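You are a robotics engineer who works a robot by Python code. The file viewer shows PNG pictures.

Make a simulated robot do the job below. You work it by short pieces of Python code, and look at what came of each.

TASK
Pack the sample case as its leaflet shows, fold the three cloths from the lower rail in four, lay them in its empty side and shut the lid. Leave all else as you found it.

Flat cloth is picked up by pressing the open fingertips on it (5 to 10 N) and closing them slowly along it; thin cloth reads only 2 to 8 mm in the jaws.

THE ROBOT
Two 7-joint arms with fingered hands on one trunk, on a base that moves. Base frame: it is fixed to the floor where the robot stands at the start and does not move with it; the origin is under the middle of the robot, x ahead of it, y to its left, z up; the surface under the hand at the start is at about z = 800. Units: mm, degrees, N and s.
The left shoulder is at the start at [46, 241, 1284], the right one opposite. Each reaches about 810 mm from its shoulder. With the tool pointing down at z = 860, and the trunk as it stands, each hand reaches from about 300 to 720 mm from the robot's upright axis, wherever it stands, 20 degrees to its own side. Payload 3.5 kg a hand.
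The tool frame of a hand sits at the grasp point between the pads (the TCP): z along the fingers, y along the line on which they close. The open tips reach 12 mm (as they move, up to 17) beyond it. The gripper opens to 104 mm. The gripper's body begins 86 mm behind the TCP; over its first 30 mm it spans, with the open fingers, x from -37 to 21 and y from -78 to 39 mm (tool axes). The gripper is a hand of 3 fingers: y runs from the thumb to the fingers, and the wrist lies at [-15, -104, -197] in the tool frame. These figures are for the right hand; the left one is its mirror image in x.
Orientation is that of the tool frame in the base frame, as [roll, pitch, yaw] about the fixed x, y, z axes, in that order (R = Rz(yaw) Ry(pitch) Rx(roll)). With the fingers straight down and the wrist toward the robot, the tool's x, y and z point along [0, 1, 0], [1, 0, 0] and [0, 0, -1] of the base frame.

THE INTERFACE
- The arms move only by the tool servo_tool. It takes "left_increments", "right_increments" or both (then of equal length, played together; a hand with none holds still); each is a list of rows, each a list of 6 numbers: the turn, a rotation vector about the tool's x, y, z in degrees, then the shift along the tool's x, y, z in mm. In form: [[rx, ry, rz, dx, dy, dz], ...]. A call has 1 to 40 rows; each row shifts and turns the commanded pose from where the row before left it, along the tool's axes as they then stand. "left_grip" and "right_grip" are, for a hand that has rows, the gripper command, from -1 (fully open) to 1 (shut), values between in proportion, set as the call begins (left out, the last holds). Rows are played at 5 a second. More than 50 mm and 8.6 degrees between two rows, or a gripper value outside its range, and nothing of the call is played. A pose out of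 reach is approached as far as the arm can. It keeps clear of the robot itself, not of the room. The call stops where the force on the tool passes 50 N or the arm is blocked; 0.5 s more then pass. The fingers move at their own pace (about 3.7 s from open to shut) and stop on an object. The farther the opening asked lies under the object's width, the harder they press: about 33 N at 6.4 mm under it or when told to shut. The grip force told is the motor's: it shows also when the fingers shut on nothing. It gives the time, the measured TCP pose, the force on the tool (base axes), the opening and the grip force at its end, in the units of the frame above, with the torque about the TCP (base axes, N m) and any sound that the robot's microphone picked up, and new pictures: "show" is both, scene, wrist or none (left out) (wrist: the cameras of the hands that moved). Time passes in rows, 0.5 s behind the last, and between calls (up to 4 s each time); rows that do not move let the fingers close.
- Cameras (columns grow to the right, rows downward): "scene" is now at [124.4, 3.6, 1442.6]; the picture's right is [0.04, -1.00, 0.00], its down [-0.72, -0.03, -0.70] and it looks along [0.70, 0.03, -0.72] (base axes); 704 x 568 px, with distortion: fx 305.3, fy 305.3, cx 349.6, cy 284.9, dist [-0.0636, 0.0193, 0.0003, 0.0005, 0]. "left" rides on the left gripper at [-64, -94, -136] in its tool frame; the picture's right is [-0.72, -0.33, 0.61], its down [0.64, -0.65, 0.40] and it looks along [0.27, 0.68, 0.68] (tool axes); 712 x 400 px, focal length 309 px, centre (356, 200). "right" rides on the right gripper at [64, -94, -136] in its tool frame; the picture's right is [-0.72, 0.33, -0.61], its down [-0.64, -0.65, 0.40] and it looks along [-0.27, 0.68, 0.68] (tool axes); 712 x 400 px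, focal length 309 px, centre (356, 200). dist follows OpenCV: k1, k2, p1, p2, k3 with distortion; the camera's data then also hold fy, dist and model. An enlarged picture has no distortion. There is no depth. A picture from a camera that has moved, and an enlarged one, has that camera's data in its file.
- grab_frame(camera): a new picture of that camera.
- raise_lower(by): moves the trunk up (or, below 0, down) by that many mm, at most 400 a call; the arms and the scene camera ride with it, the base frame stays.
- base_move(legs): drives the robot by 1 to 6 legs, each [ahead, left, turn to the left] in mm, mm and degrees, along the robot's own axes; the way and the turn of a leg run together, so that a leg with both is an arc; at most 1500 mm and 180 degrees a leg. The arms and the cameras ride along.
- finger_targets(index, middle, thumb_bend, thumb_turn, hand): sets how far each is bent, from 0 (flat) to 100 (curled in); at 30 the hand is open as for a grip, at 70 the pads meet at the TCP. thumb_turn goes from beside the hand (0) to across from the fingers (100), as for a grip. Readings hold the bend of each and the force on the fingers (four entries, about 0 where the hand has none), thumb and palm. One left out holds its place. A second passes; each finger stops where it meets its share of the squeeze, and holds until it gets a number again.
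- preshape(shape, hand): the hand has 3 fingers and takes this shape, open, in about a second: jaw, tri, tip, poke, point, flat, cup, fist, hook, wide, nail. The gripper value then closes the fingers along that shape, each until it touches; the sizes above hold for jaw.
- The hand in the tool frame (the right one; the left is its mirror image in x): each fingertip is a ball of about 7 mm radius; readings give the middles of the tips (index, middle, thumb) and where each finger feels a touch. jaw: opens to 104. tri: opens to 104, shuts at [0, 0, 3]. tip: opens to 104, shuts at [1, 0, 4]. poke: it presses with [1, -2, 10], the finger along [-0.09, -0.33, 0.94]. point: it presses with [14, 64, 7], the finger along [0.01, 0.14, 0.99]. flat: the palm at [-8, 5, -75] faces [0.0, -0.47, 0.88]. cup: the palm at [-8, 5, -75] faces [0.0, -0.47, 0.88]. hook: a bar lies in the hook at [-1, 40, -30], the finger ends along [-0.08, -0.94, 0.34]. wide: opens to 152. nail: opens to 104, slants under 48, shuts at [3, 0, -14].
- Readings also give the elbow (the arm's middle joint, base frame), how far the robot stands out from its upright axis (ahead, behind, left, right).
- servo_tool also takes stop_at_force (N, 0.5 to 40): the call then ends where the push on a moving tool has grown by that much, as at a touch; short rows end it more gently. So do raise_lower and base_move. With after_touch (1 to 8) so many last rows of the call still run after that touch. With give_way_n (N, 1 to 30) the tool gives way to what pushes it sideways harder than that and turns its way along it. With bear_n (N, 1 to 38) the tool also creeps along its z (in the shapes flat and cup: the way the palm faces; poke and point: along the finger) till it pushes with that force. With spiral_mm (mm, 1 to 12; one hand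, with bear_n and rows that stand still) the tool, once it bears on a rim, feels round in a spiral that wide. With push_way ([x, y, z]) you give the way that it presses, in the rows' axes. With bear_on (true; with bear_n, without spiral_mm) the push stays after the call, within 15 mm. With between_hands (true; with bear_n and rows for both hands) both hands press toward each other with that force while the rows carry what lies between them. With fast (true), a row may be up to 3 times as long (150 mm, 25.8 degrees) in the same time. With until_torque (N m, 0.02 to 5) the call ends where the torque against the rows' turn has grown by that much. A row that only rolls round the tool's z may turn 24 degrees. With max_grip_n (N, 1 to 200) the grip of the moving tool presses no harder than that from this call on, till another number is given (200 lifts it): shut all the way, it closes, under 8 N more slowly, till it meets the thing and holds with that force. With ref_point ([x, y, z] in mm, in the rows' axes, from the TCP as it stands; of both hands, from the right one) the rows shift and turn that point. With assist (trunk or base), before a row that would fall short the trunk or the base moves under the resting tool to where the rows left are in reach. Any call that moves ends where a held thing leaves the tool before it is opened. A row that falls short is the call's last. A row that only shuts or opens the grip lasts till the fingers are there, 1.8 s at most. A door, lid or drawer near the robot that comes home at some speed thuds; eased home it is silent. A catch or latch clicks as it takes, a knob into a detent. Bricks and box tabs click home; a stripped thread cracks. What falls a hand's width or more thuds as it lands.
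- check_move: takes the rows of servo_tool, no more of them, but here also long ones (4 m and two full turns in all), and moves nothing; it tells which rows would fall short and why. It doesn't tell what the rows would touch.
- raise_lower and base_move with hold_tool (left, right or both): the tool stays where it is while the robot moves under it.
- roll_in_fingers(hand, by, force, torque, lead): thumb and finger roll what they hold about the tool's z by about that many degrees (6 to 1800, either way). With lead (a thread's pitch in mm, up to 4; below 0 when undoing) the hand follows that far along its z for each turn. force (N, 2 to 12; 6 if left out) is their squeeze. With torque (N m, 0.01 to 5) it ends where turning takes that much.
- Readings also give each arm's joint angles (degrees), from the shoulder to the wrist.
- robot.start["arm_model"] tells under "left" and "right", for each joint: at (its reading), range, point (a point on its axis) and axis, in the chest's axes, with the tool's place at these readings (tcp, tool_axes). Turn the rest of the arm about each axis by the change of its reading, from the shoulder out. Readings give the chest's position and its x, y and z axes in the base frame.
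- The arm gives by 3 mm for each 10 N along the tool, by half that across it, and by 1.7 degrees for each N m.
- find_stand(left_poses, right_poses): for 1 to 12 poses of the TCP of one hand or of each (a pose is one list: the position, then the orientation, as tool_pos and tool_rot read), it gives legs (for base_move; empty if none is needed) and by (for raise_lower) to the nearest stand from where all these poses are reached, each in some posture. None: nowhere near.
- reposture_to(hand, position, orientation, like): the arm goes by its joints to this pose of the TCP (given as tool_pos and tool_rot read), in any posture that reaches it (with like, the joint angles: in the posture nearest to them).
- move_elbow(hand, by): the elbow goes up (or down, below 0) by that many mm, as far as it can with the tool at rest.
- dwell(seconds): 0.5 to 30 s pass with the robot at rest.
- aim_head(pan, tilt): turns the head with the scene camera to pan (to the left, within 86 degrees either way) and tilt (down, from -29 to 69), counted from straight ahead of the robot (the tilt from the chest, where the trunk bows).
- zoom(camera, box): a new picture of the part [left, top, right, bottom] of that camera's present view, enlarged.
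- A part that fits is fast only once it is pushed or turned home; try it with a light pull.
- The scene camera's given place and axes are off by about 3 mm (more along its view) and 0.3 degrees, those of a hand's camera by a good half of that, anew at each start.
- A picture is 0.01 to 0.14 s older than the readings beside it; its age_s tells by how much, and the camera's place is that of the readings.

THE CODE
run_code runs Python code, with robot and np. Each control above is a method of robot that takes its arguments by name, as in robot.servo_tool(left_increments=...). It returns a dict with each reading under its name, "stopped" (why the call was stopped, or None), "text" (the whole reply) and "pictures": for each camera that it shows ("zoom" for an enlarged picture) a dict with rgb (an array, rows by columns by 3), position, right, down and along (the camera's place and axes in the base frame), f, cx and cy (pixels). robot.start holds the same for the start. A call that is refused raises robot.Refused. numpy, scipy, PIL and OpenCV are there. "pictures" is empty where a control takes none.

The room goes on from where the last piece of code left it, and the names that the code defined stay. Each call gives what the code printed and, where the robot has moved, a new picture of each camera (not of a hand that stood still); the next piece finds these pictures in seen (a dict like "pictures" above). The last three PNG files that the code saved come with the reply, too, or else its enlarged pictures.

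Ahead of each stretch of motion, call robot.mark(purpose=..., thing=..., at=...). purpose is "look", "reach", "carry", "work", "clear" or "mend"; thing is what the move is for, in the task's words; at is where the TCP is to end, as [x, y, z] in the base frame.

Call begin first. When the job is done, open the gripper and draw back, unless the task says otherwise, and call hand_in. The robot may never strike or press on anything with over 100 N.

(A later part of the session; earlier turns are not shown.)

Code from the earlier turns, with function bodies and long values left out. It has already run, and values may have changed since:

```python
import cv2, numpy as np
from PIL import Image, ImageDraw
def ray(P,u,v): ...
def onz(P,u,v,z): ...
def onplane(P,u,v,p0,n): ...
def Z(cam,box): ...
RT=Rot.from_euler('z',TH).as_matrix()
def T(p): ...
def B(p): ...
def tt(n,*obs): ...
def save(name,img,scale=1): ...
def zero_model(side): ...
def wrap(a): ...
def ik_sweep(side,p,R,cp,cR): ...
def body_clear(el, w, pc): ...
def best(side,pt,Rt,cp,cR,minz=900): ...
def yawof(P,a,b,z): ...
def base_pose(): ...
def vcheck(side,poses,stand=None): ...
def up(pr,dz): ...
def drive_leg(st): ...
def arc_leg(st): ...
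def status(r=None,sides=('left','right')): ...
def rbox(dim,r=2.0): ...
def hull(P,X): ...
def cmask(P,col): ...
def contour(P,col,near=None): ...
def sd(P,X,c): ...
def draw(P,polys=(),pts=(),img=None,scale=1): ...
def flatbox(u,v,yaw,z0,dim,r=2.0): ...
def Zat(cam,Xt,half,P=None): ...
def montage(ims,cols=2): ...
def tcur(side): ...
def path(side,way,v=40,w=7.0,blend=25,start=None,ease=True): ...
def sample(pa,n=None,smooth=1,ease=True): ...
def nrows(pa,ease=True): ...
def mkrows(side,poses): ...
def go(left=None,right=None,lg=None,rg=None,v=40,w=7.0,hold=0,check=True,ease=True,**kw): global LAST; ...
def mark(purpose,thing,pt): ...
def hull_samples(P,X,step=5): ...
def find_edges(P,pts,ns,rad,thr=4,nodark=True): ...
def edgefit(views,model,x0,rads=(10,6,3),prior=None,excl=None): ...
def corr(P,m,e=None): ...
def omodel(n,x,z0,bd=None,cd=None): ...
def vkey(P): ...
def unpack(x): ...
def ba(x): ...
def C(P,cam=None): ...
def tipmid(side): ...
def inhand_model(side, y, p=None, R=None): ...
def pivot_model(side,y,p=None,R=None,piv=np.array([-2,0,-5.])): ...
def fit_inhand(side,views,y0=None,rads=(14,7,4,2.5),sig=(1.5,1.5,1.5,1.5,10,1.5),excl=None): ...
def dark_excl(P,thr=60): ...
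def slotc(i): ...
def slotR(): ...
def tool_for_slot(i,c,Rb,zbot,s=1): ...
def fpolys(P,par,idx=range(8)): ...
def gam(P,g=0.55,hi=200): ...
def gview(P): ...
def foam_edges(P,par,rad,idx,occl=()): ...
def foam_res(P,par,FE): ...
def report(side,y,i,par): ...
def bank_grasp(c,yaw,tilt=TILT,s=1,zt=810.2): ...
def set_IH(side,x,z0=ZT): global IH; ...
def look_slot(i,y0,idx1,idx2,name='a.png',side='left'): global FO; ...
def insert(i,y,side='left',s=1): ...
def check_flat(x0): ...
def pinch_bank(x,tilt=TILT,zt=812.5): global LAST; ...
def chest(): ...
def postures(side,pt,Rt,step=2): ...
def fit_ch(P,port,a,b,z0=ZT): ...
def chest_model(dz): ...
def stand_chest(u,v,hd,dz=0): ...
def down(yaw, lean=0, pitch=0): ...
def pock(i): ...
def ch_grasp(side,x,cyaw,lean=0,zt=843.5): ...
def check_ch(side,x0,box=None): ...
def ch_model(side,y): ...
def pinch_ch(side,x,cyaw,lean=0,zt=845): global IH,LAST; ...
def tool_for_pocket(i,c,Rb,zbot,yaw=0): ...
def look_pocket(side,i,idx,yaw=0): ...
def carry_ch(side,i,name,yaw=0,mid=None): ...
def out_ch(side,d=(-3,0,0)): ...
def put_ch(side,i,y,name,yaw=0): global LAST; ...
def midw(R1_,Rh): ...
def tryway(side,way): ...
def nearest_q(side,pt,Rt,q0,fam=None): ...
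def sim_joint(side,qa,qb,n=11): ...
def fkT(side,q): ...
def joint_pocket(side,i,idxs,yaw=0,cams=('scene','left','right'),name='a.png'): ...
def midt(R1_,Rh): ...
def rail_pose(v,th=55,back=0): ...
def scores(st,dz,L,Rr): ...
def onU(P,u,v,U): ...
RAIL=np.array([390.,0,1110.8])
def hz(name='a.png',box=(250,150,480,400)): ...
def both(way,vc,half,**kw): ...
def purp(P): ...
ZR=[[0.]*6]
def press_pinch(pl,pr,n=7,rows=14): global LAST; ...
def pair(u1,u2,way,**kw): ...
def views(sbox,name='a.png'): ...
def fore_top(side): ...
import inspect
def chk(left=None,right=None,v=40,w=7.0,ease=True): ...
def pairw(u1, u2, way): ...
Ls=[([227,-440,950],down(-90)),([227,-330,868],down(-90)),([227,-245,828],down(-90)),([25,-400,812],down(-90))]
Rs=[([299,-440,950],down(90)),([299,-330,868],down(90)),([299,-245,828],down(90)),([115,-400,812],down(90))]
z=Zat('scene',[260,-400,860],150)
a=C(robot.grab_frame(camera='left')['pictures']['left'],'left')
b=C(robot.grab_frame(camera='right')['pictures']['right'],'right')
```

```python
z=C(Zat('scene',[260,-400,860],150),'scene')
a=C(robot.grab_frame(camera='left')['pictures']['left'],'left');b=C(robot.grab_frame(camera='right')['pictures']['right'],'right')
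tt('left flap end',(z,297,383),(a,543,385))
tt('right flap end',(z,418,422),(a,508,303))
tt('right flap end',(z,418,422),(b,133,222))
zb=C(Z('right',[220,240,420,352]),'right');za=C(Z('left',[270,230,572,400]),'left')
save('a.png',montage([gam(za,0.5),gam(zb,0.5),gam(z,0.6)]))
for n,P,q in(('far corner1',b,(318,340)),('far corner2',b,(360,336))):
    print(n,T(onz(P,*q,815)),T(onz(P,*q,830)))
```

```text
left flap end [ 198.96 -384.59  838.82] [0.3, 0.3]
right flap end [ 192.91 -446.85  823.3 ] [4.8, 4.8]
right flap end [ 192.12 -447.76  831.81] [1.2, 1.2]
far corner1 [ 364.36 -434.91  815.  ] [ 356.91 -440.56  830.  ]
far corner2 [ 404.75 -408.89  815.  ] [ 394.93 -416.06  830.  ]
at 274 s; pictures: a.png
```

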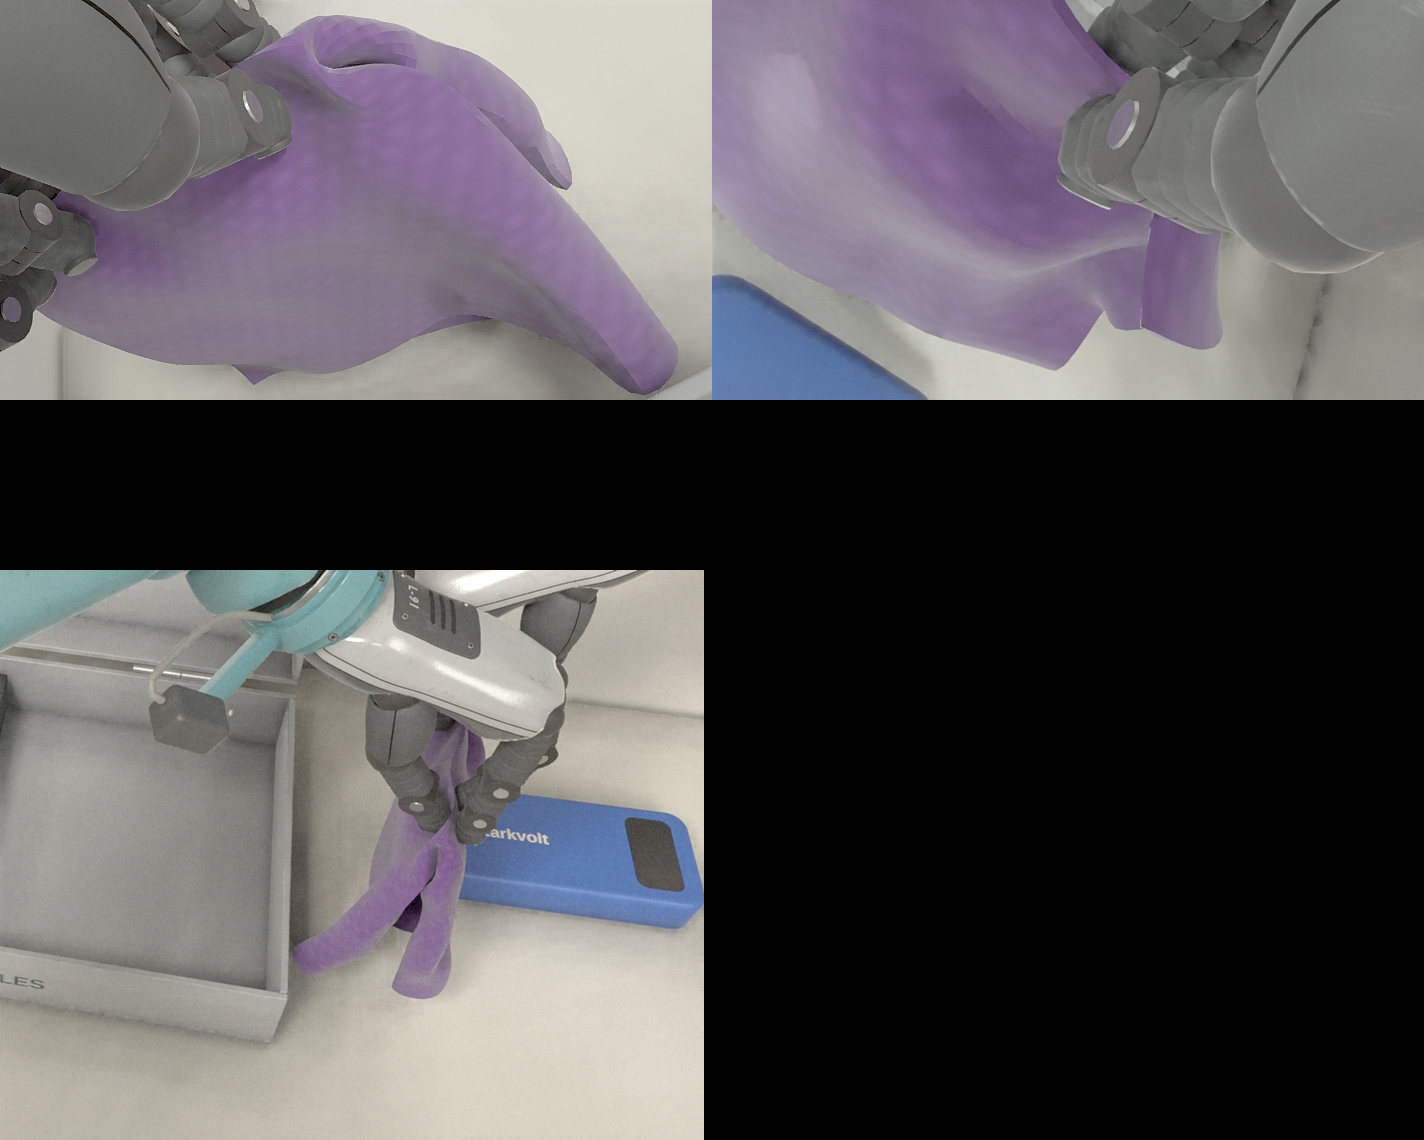

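```python
mark('carry','purple cloth',[224,-243,834])
go(**pairw(227,299,[(-2,-434,918,10,12),(-3,-390,898,14,8),(-3,-330,869,16,2),(-3,-275,854,14,0),(-3,-243,846,10,0),(-3,-241,834,8,0)]),max_grip_n=20,hold=2,stop_at_force=None) if False else None
go(**pairw(227,299,[(-2,-434,918,10,12),(-3,-390,898,14,8),(-3,-330,869,16,2),(-3,-275,854,14,0),(-3,-243,846,10,0),(-3,-241,834,8,0)]),max_grip_n=20,hold=2)
status();print(fore_top('left'),fore_top('right'))
z=C(Zat('scene',[260,-300,820],120),'scene')
a=C(robot.grab_frame(camera='left')['pictures']['left'],'left');b=C(robot.grab_frame(camera='right')['pictures']['right'],'right')
save('z.png',gam(z,0.6));save('a.png',montage([gam(a,0.55),gam(b,0.55)]))
```

```text
NOT MOVED: left hand would fall short: row 2 (row 2: joint 2 at its end (1 is at the shoulder); short by 10.0 mm and 1.0 degrees; another posture of the arm reaches the last pose; with assist the robot looks for a place from which the rows are in reach)
left fingertips at the last pose, as now bent (base frame): [[716.0, -196.0, 830.0], [736.0, -202.0, 829.0], [727.0, -185.0, 831.0]]
right fingertips at the last pose, as now bent (base frame): [[788.0, -207.0, 829.0], [805.0, -212.0, 829.0], [789.0, -223.0, 829.0]]
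t 272.5 stopped None base [-279.63 -298.57] -5.3 
left T [ 226.22 -437.72  938.3 ] F [ 3.26 -0.56 -0.9 ] gap 0.0 grip 20.2 ff [0.0, 0.0, 0.0, 0.1, 0.0, 0.1] 
    q [78.0, -23.8, -89.8, 20.2, 128.7, -55.2, -77.0] el [   4.86 -154.18 1169.  ] tips [[-6.1, 3.2, 4.1], [14.2, 3.3, 4.8], [0.4, -11.2, 3.4]]
right T [ 299.12 -436.65  936.3 ] F [-2.86  0.98  0.7 ] gap 0.0 grip 20.1 ff [0.0, 0.0, 0.1, 0.0, 0.0, 0.1] 
    q [69.7, 42.1, -66.7, 68.0, 103.6, -69.4, -64.6] el [  65.43 -667.39 1154.  ] tips [[5.9, 2.2, 3.7], [-12.0, 2.8, 3.9], [0.8, -11.9, 4.0]]
(array([   5.11, -154.42, 1169.35]), array([ 242.11, -287.97, 1103.54])) (array([  65.45, -667.38, 1153.78]), array([ 314.58, -541.31, 1133.54]))
at 274 s; pictures: scene, z.png, a.png
```

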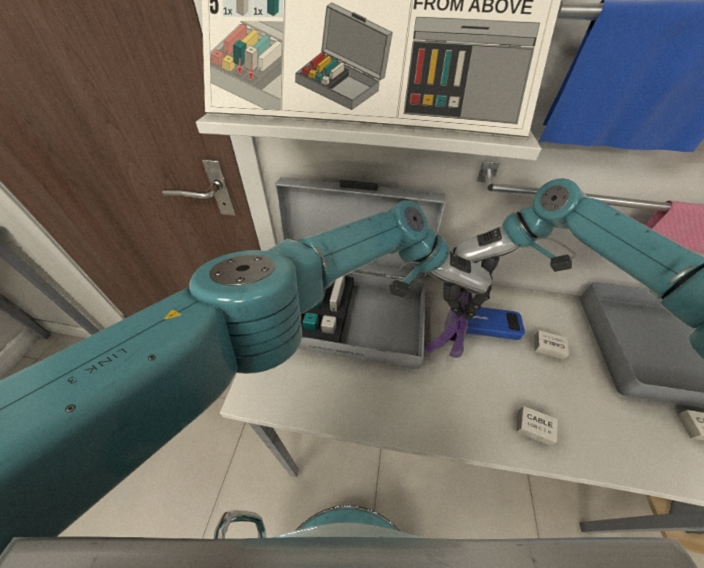

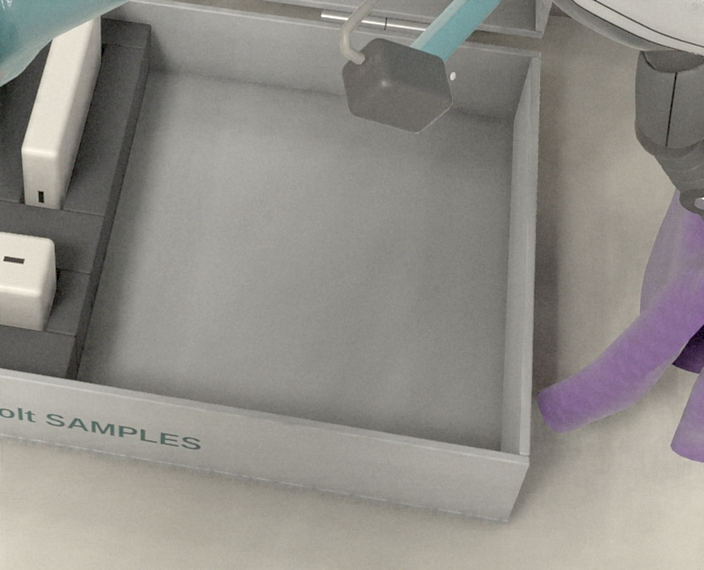

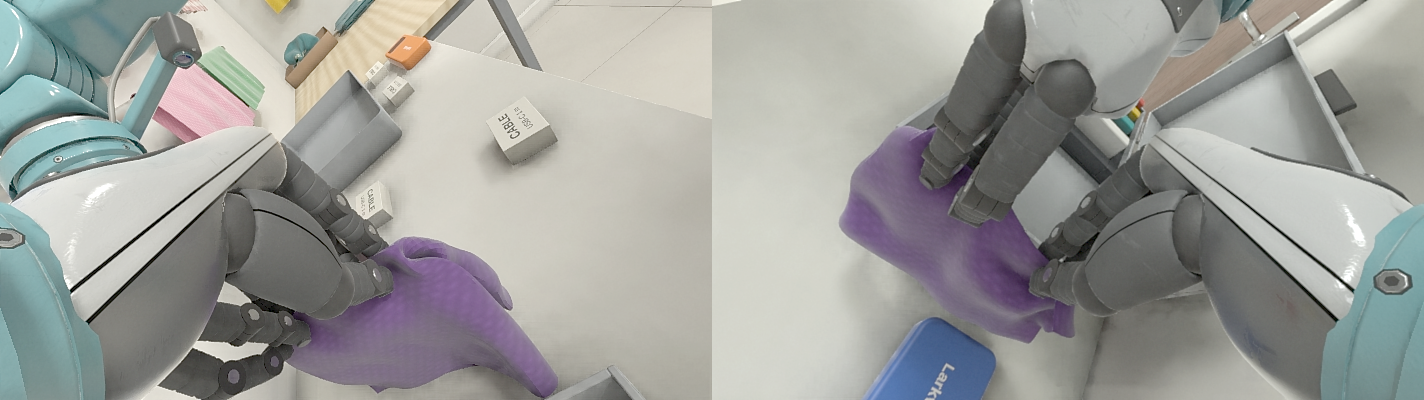

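```python
r=go(**pairw(227,299,[(-2,-432,919,10,19),(-3,-390,898,14,16),(-3,-330,869,16,8),(-3,-275,854,14,2),(-3,-243,846,10,0),(-3,-241,834,8,0)]),max_grip_n=20,hold=2)
if r:
    status();print(fore_top('left'),fore_top('right'))
    z=C(Zat('scene',[260,-300,820],120),'scene')
    a=C(robot.grab_frame(camera='left')['pictures']['left'],'left');b=C(robot.grab_frame(camera='right')['pictures']['right'],'right')
    save('z.png',gam(z,0.6));save('a.png',montage([gam(a,0.55),gam(b,0.55)]))
```

```text
t 278.7 stopped None base [-279.63 -298.57] -5.3 
left T [ 224.75 -242.49  834.2 ] F [ 0.54 -0.06 -0.2 ] gap 0.0 grip 20.2 ff [0.0, 0.1, 0.0, 0.1, 0.1, 0.1] 
    q [73.8, 2.3, -97.0, 42.8, 118.6, -53.6, -75.3] el [   9.66  -20.16 1136.  ] tips [[-6.1, 3.2, 4.1], [14.2, 3.3, 4.8], [0.4, -11.2, 3.4]]
right T [ 295.98 -240.21  833.4 ] F [-1.34  0.36  0.8 ] gap 0.0 grip 20.2 ff [0.0, 0.0, 0.0, 0.0, 0.1, 0.0] 
    q [67.1, 5.8, -70.1, 33.4, 96.0, -56.5, -68.1] el [  82.21 -482.41 1115.  ] tips [[5.9, 2.2, 3.7], [-12.0, 3.8, 4.2], [0.8, -11.9, 4.0]]
(array([   9.21,  -20.03, 1135.51]), array([ 240.12, -139.39, 1031.74])) (array([  82.05, -482.6 , 1115.11]), array([ 310.79, -344.85, 1031.  ]))
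at 279 s; pictures: scene, right, left, z.png, a.png
```

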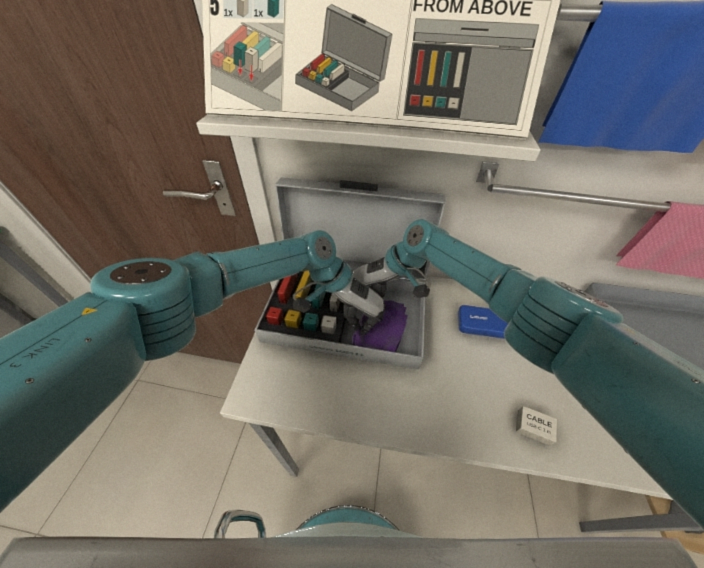

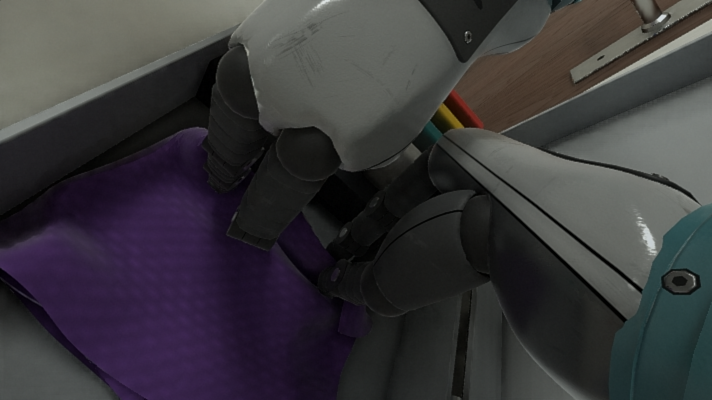

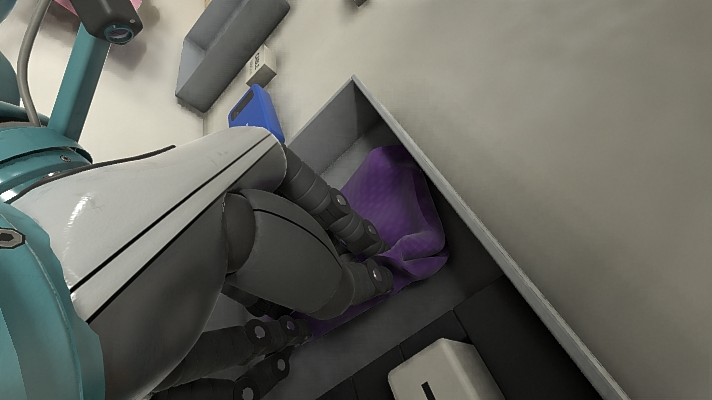

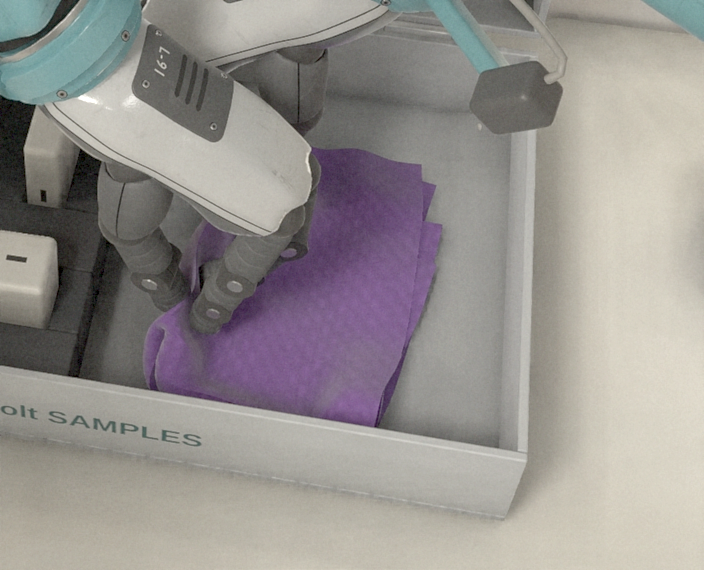

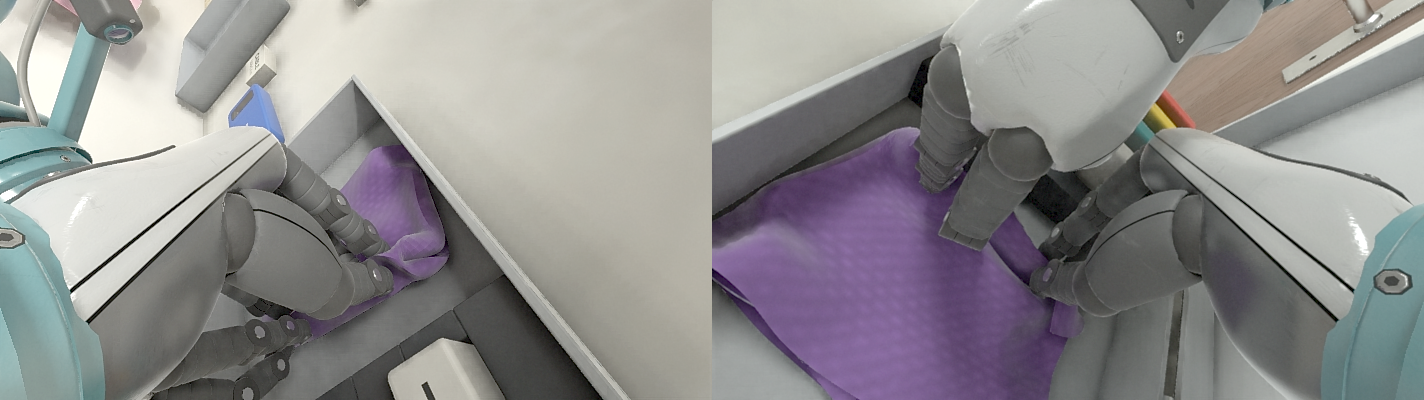

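```python
mark('clear','purple cloth',[224,-248,905])
LAST=robot.servo_tool(left_increments=ZR*4,right_increments=ZR*4,left_grip=0.55,right_grip=0.55)
status()
r=go(**pairw(224,296,[(0,-244,860,10),(0,-250,905,18)]))
status()
z=C(Zat('scene',[260,-300,820],120),'scene')
a=C(robot.grab_frame(camera='left')['pictures']['left'],'left');b=C(robot.grab_frame(camera='right')['pictures']['right'],'right')
save('z.png',gam(z,0.6));save('a.png',montage([gam(a,0.55),gam(b,0.55)]))
```

```text
t 280.3 stopped None base [-279.63 -298.57] -5.3 
left T [ 224.82 -242.37  834.2 ] F [-0.42  0.4  -0.2 ] gap 24.1 grip 0.0 ff [0.0, 0.1, 0.0, 0.1, 0.1, 0.0] 
    q [73.9, 2.3, -97.1, 42.9, 118.5, -53.6, -75.2] el [   9.66  -20.16 1136.  ] tips [[-4.8, 18.8, 5.3], [12.5, 18.9, 4.0], [-0.1, -19.9, 2.3]]
right T [ 296.25 -240.45  833.4 ] F [-0.19 -0.05  0.  ] gap 25.2 grip 0.1 ff [0.1, 0.0, 0.0, 0.0, 0.0, 0.0] 
    q [67.1, 5.8, -70.1, 33.4, 96.0, -56.5, -68.2] el [  82.21 -482.41 1115.  ] tips [[5.5, 19.1, 4.7], [-11.3, 19.3, 4.2], [0.7, -20.8, 3.2]]
t 282.2 stopped None base [-279.63 -298.57] -5.3 
left T [ 224.07 -251.38  905.  ] F [-0.15  0.17 -1.1 ] gap 24.1 grip 0.1 ff [0.1, 0.1, 0.0, 0.0, 0.0, 0.1] 
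    q [81.4, 7.4, -96.0, 56.8, 116.2, -54.7, -63.6] el [  17.27    8.87 1173.  ] tips [[-4.8, 18.8, 5.3], [12.5, 18.9, 4.0], [-0.1, -19.9, 2.3]]
right T [ 296.88 -248.05  904.4 ] F [-0.04 -0.22 -0.4 ] gap 25.2 grip 0.0 ff [0.1, 0.1, 0.0, 0.1, 0.1, 0.0] 
    q [72.3, 14.7, -72.7, 51.5, 95.4, -60.2, -55.0] el [  96.54 -527.21 1140.  ] tips [[5.5, 19.1, 4.7], [-11.3, 19.3, 4.2], [0.7, -20.8, 3.2]]
at 282 s; pictures: scene, right, left, z.png, a.png
```

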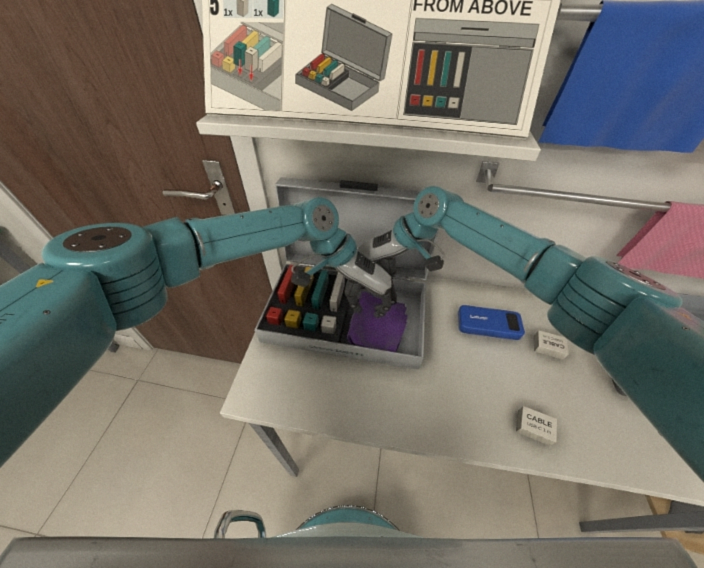

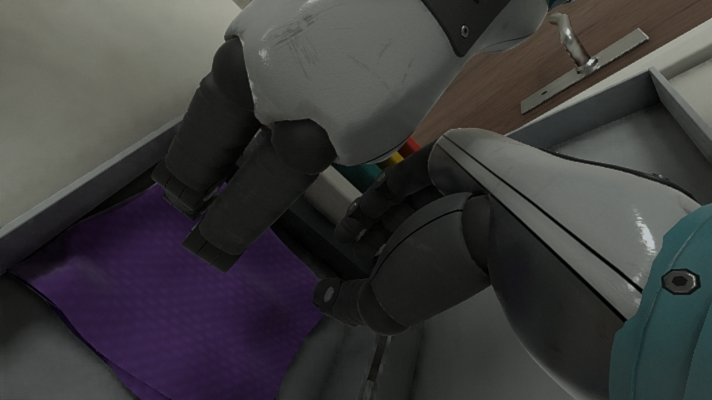

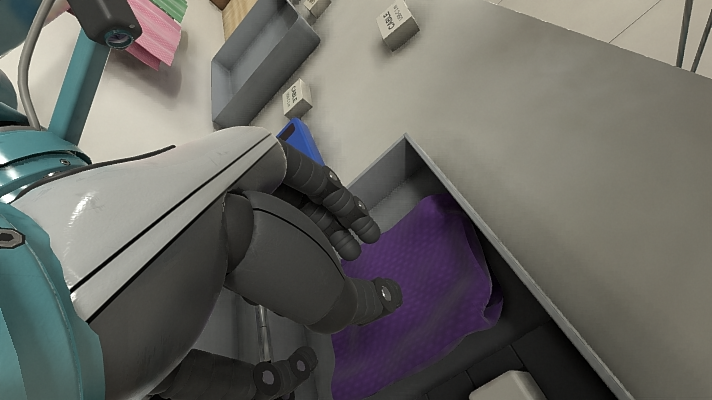

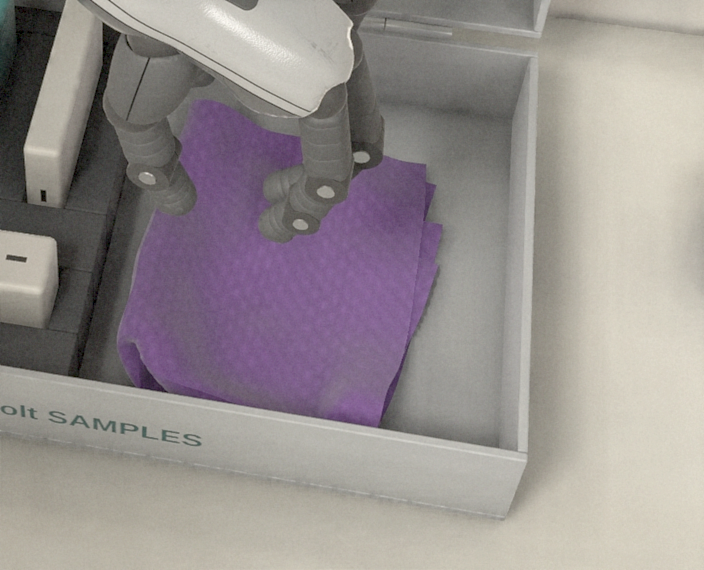

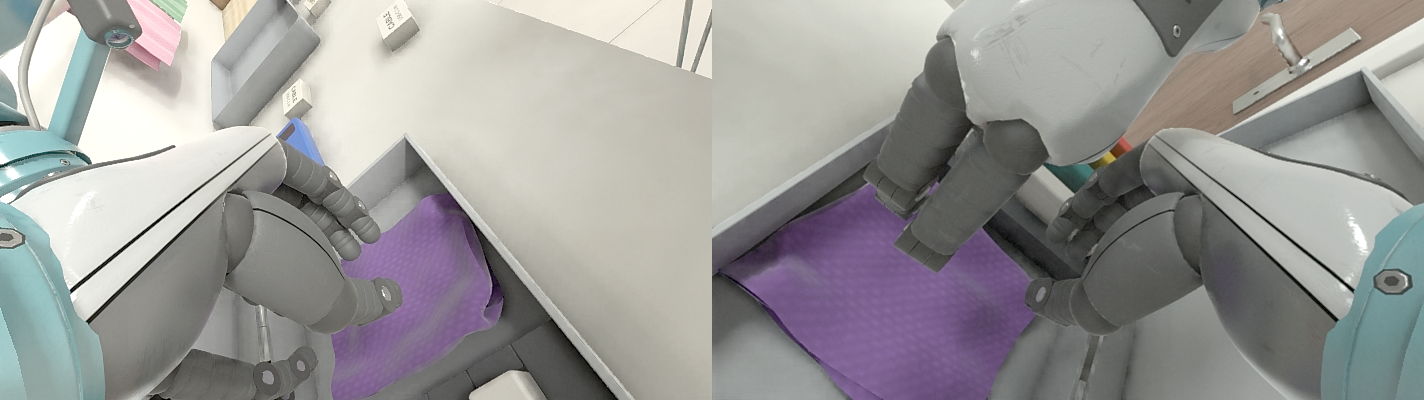

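```python
for n,q,zz in(('c1',(426,164),812),('c2',(436,186),808),('c3',(442,225),806),('far crease',(200,100),815),('near crease',(120,345),825),('near hem',(380,425),815)):
    print(n,T(onz(z,*q,zz)))
tt('near crease',(z,122,342),(a,490,318))
tt('near hem top',(z,365,400),(a,445,205))
print(LAST['chest'] if 'chest' in LAST else [k for k in LAST.keys()])
print(RAIL)
```

```text
c1 [ 330.53 -336.79  812.  ]
c2 [ 321.71 -342.39  808.  ]
c3 [ 301.53 -346.39  806.  ]
far crease [ 347.82 -228.82  815.  ]
near crease [ 202.33 -216.41  825.  ]
near hem [ 190.04 -325.46  815.  ]
near crease [ 200.06 -216.53  829.44] [1.3, 1.3]
near hem top [ 185.11 -312.24  825.76] [9.3, 9.3]
['stopped', 'text', 'clock', 'left_tool_pos', 'left_tool_rot', 'left_contact_force', 'left_torque', 'left_finger_gap', 'left_grasp_force', 'left_shape', 'left_bend', 'left_finger forces', 'left_fingertips', 'left_joint angles', 'left_elbow', 'right_tool_pos', 'right_tool_rot', 'right_contact_force', 'right_torque', 'right_finger_gap', 'right_grasp_force', 'right_shape', 'right_bend', 'right_finger forces', 'right_fingertips', 'right_joint angles', 'right_elbow', "left joints allow a turn about the tool's z of", "right joints allow a turn about the tool's z of", 'trunk travel left (down, up)', 'robot x, y, heading', 'stands out', 'chest position', 'chest axes', 'head pan, tilt', 'stops so far', 'pictures']
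[ 390.     0.  1110.8]
at 282 s; pictures: none, as the robot has not moved
```

```python
def relpose(ahead,left,z,pitch,st=None):
    if st is None:
        x,y,h=LAST['robot x, y, heading'];b=T([x,y,0]);st=(b[0],b[1],h)
    a=st[2]+15.3;c,s=np.cos(np.radians(a)),np.sin(np.radians(a))
    return [st[0]+ahead*c-left*s,st[1]+ahead*s+left*c,z],down(a,0,pitch)
pL=relpose(510,95,1060,45);pR=relpose(510,-95,1060,45)
print(pL[0],pR[0])
mark('reach','pink cloth',pL[0])
r=go(left=[([195,-205,935],down(-62,0,5)),([185,-150,1000],down(-20,0,25)),pL],right=[([290,-320,935],down(66,0,5)),([255,-335,1000],down(32,0,25)),pR],lg=0.2,rg=0.2,w=8)
if r:
    status();print(fore_top('left'),fore_top('right'))
    z=C(Zat('scene',[270,-200,820],170),'scene');save('z.png',gam(z,0.6))
```

```text
[np.float64(206.1287241279079), np.float64(-116.45064980029859), 1060] [np.float64(239.12187788462467), np.float64(-303.5641228726181), 1060]
t 285.7 stopped None base [-279.63 -298.57] -5.3 
left T [ 206.07 -115.83 1059.2 ] F [-1.05 -1.84 -2.8 ] gap 40.9 grip 0.1 ff [0.0, 0.1, 0.1, 0.0, 0.0, 0.1] 
    q [61.6, 35.0, -82.9, 129.0, -21.4, -91.1, 83.6] el [ -77.9   133.16 1106.  ] tips [[-5.5, 27.8, 3.3], [11.0, 27.7, 3.7], [-0.1, -29.0, 2.8]]
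right T [ 239.08 -303.57 1060.  ] F [-0.29 -1.22 -4.3 ] gap 42.3 grip 0.1 ff [0.0, 0.0, 0.1, 0.0, 0.0, 0.0] 
    q [43.2, 29.8, -63.4, 129.0, -27.6, -84.5, 67.3] el [  12.24 -620.77 1040.  ] tips [[6.0, 28.5, 4.2], [-10.9, 27.5, 4.0], [0.5, -28.6, 2.8]]
(array([ -77.69,  133.13, 1105.43]), array([  -6.68, -136.88, 1124.94])) (array([  12.26, -620.9 , 1039.95]), array([  32.02, -355.5 , 1126.77]))
at 286 s; pictures: scene, right, left, z.png
```

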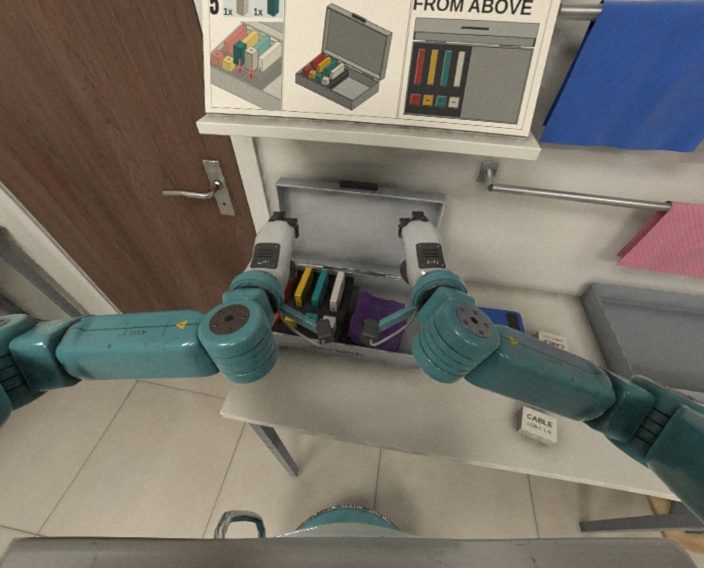

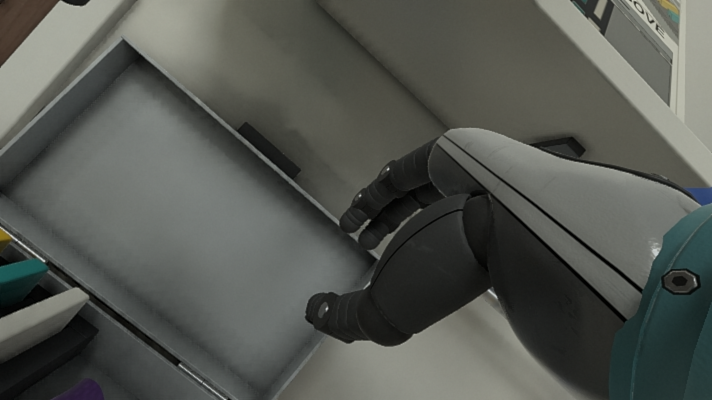

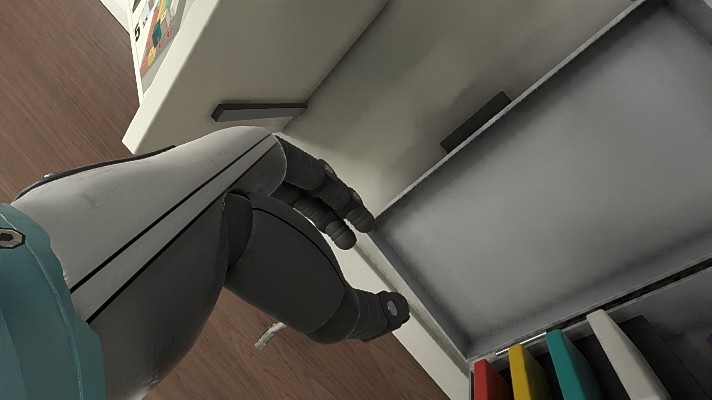

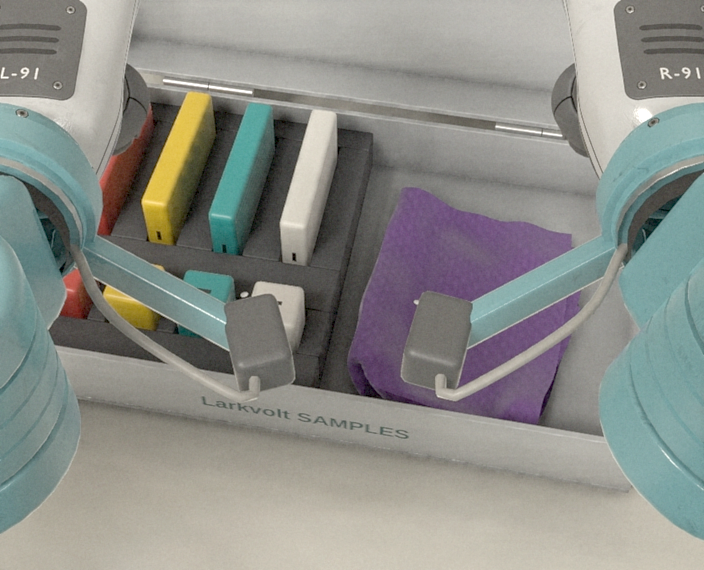

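```python
mark('look','pink cloth',pL[0])
LAST=robot.aim_head(pan=-55,tilt=38)
S1=C(LAST['pictures']['scene'],'scene')
```

```text
at 287 s; pictures: scene
```

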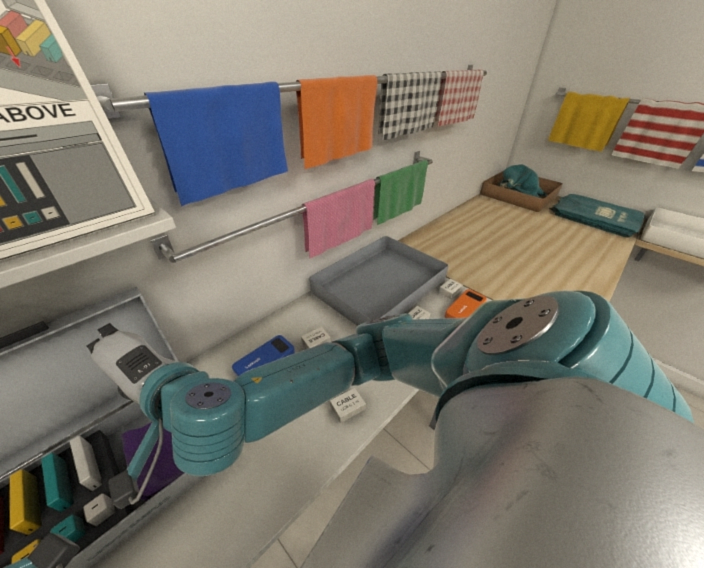

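```python
for q in [(637,243),(617,292),(402,240),(480,195)]:
    print(q,T(onz(S1,*q,800)),T(onz(S1,*q,750)))
for n,q in(('pink L top',(304,203)),('pink R top',(373,180)),('green L',(377,177)),('green R',(427,161))):
    print(n,T(onU(S1,*q,385)) if True else None)
leg=arc_leg((-340,-881,-15.3));print(leg)
```

```text
(637, 243) [ -273.38 -1963.65   800.  ] [ -281.58 -2093.98   750.  ]
(617, 292) [ -274.34 -1507.92   800.  ] [ -282.62 -1601.45   750.  ]
(402, 240) [  432.87 -1260.08   800.  ] [  481.69 -1333.6    750.  ]
(480, 195) [  431.38 -1948.04   800.  ] [  480.08 -2077.11   750.  ]
pink L top [  47.42 -874.42 1124.12]
pink R top [  112.52 -1112.41  1118.54]
green L [  116.99 -1128.73  1123.14]
green R [  184.99 -1377.29  1117.41]
[-111.04679676477518, -575.6842322415995, -10.0]
at 287 s; pictures: none, as the robot has not moved
```

```python
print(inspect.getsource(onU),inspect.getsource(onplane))
def onTu(P,x,y,u):
    o,d=ray(P,x,y);o=T(o);d=d@RT;return o+d*(u-o[0])/d[0]
for n,q in(('pink L top',(304,203)),('pink R top',(373,180)),('green L',(377,177)),('green R',(427,161))):
    print(n,onTu(S1,*q,385))
mark('reach','pink cloth',[170,-786,1060])
LAST=robot.base_move(legs=[leg]);status()
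LAST=robot.aim_head(pan=0,tilt=38)
```

```text
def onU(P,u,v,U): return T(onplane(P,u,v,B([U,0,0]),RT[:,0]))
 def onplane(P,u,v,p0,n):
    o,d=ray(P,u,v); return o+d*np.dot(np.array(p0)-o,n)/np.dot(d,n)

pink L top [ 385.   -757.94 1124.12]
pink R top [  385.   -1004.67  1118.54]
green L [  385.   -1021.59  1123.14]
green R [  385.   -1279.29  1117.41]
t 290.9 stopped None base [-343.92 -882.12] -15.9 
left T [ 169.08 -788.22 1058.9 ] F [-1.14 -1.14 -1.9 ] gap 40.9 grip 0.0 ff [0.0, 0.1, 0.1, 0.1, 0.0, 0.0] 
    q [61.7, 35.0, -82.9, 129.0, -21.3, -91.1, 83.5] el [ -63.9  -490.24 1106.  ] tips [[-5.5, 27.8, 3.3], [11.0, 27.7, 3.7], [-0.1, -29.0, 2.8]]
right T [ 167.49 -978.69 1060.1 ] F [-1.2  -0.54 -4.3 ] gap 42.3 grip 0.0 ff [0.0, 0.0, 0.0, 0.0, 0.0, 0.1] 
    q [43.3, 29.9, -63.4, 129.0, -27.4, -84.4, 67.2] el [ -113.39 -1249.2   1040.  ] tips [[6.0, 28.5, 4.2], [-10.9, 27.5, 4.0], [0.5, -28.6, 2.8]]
at 293 s; pictures: scene, right, left
```

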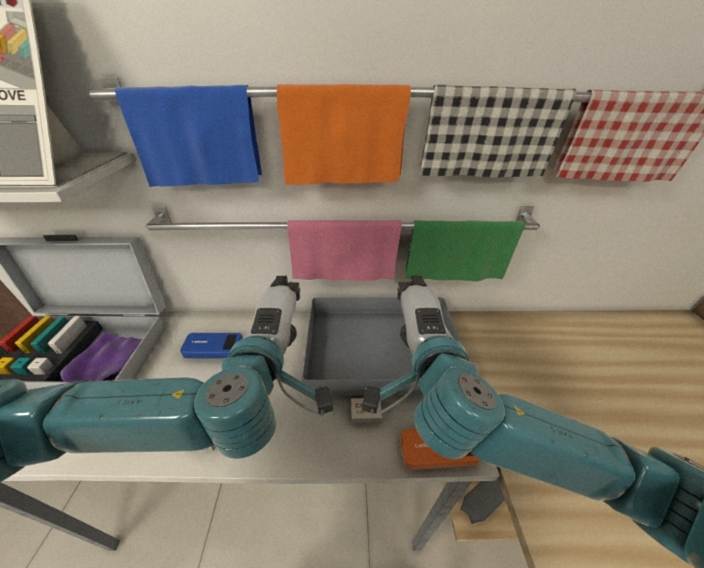

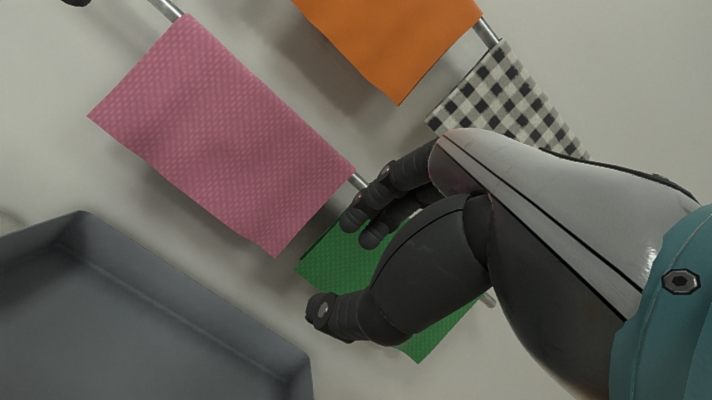

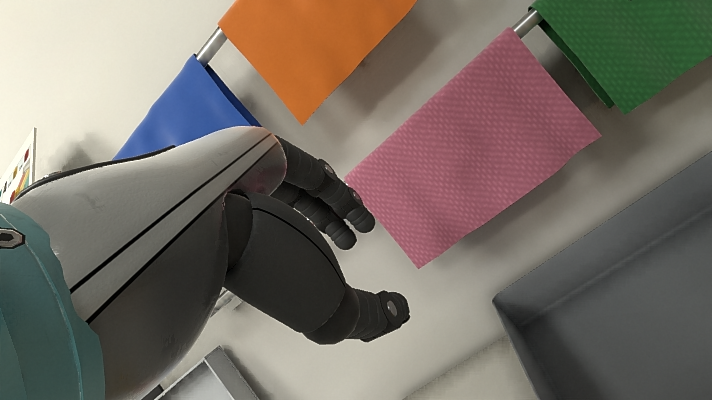

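```python
a=C(robot.grab_frame(camera='left')['pictures']['left'],'left');b=C(robot.grab_frame(camera='right')['pictures']['right'],'right');S=C(robot.grab_frame(camera='scene')['pictures']['scene'],'scene')
tt('LB',(a,418,268),(b,87,116));tt('RB',(a,601,135),(b,276,258));tt('RT',(a,512,29),(b,354,168))
z1=C(Z('left',[480,0,712,160]),'left');z2=C(Z('right',[220,140,452,290]),'right');z3=C(Z('right',[60,0,292,140]),'right');z4=C(Z('scene',[270,190,440,300]),'scene')
save('a.png',montage([gam(z1,0.7),gam(z2,0.7),gam(z3,0.7),gam(z4,0.7)]))
for z_ in(z1,z2,z3,z4):print(z_['rgb'].shape)
print(S1['rgb'].shape)
im=Image.fromarray(S1['rgb'][150:270,290:440]).resize((1200,960),Image.BICUBIC);save('z.png',np.array(im))
```

```text
LB [ 371.57 -754.58  976.18] [0.5, 0.5]
RB [ 372.53 -993.64  973.4 ] [0.4, 0.4]
RT [ 348.1  -986.77 1114.79] [1.3, 1.3]
(400, 712, 3)
(400, 712, 3)
(400, 712, 3)
(570, 704, 3)
(568, 704, 3)
at 293 s; pictures: a.png, z.png
```

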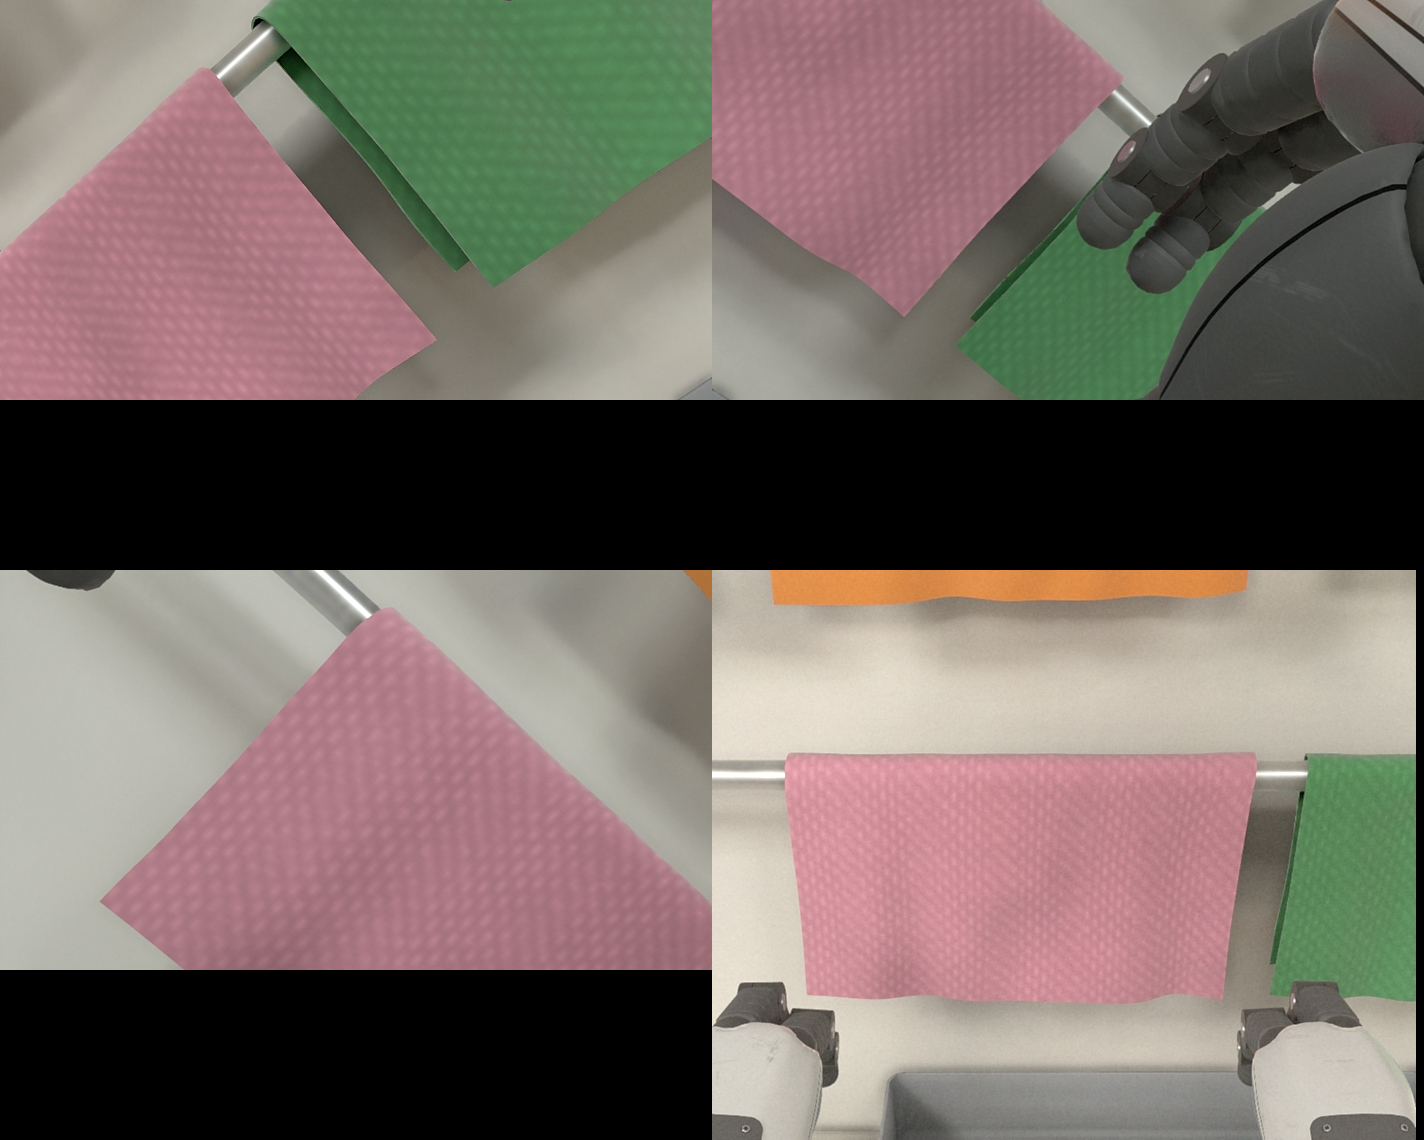

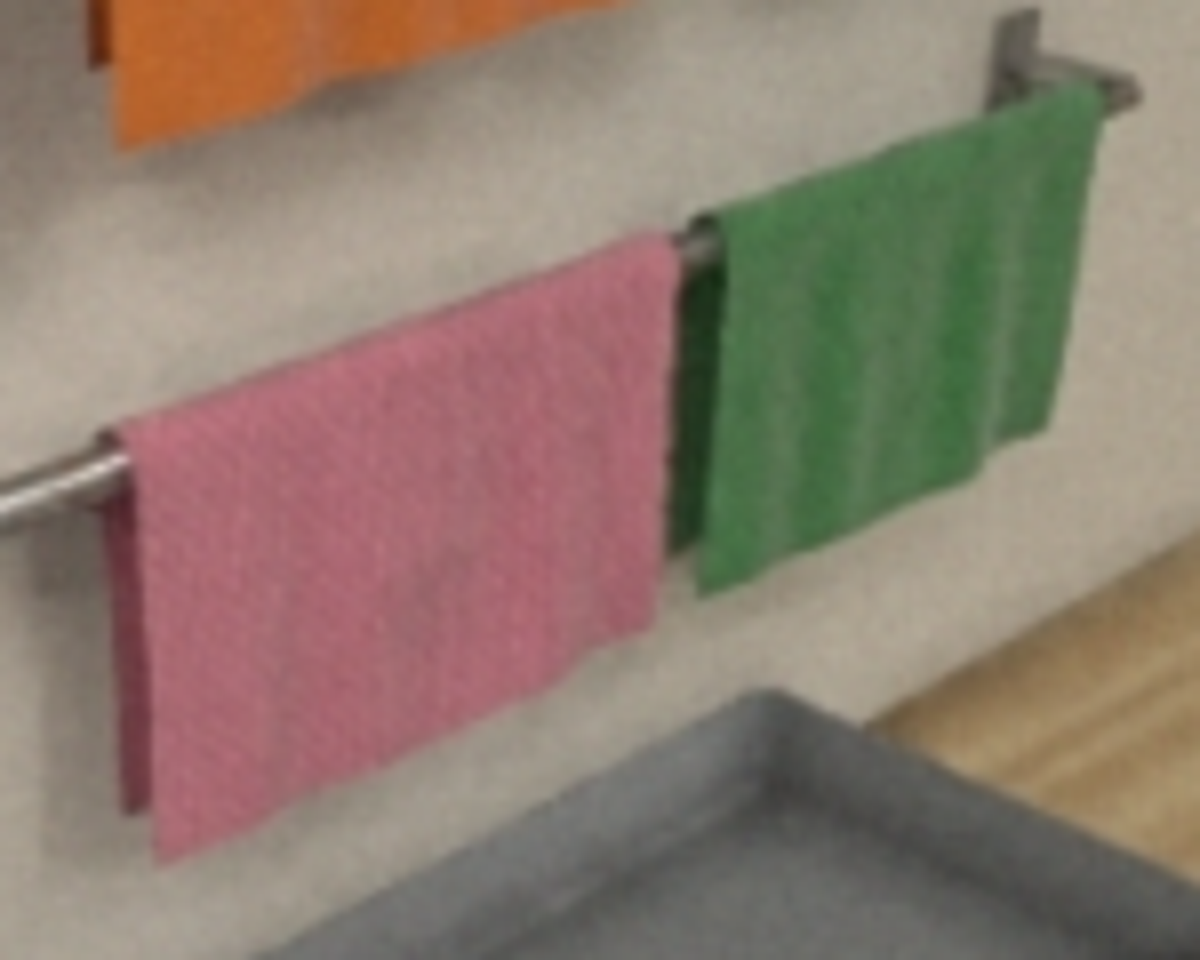

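```python
def onV(P,x,y,v): return T(onplane(P,x,y,B([0,v,0]),RT[:,1]))
f=lambda x,y:(290+x/8-0.44,150+y/8-0.44)
tt('pink LB front',(S1,*f(157,863)),(z3,100,331),(a,418,268),(z4,95,424))
tt('pink RB front',(z1,437,340),(z2,192,317),(z4,511,429))
print('pink back',onV(S1,*f(122,812),-757),'front',onV(S1,*f(157,863),-757))
tt('green LB front',(z1,495,288),(z2,244,345),(z4,558,424),(S1,*f(700,597)))
tt('green LB back',(z1,456,272),(z2,259,319),(z4,558,394))
tt('pink R rail',(z1,224,85),(z2,395,98),(z4,544,205))
tt('pink L rail',(z3,358,56),(z4,73,204),(S1,*f(118,468)))
for x in (73,544): print(onU(z4,x,204,382))
print(onU(z4,30,190,390),onU(z4,30,218,390),onU(z4,300,183,390))
Zg=C(Z('scene',[400,195,550,295]),'scene');save('z.png',gam(Zg,0.7))
```

```text
pink LB front [ 376.93 -753.08  975.07] [1.1, 1.6, 0.2, 0.6]
pink RB front [ 380.12 -996.59  969.19] [0.2, 2.0, 1.9]
pink back [ 399.24 -757.    984.45] front [ 382.3  -757.    972.07]
green LB front [  376.28 -1023.33   974.74] [1.7, 2.1, 1.8, 1.6]
green LB back [  397.7  -1025.81   982.24] [0.2, 1.6, 1.7]
pink R rail [  392.3  -1002.97  1108.82] [1.5, 2.6, 1.2]
pink L rail [ 384.17 -755.05 1110.75] [4.8, 3.0, 2.1]
[ 382.   -757.07 1114.97]
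[  382.   -1001.93  1115.11]
[ 390.   -733.95 1118.89] [ 390.   -731.62 1102.63] [ 390.   -874.85 1122.99]
at 293 s; pictures: z.png
```

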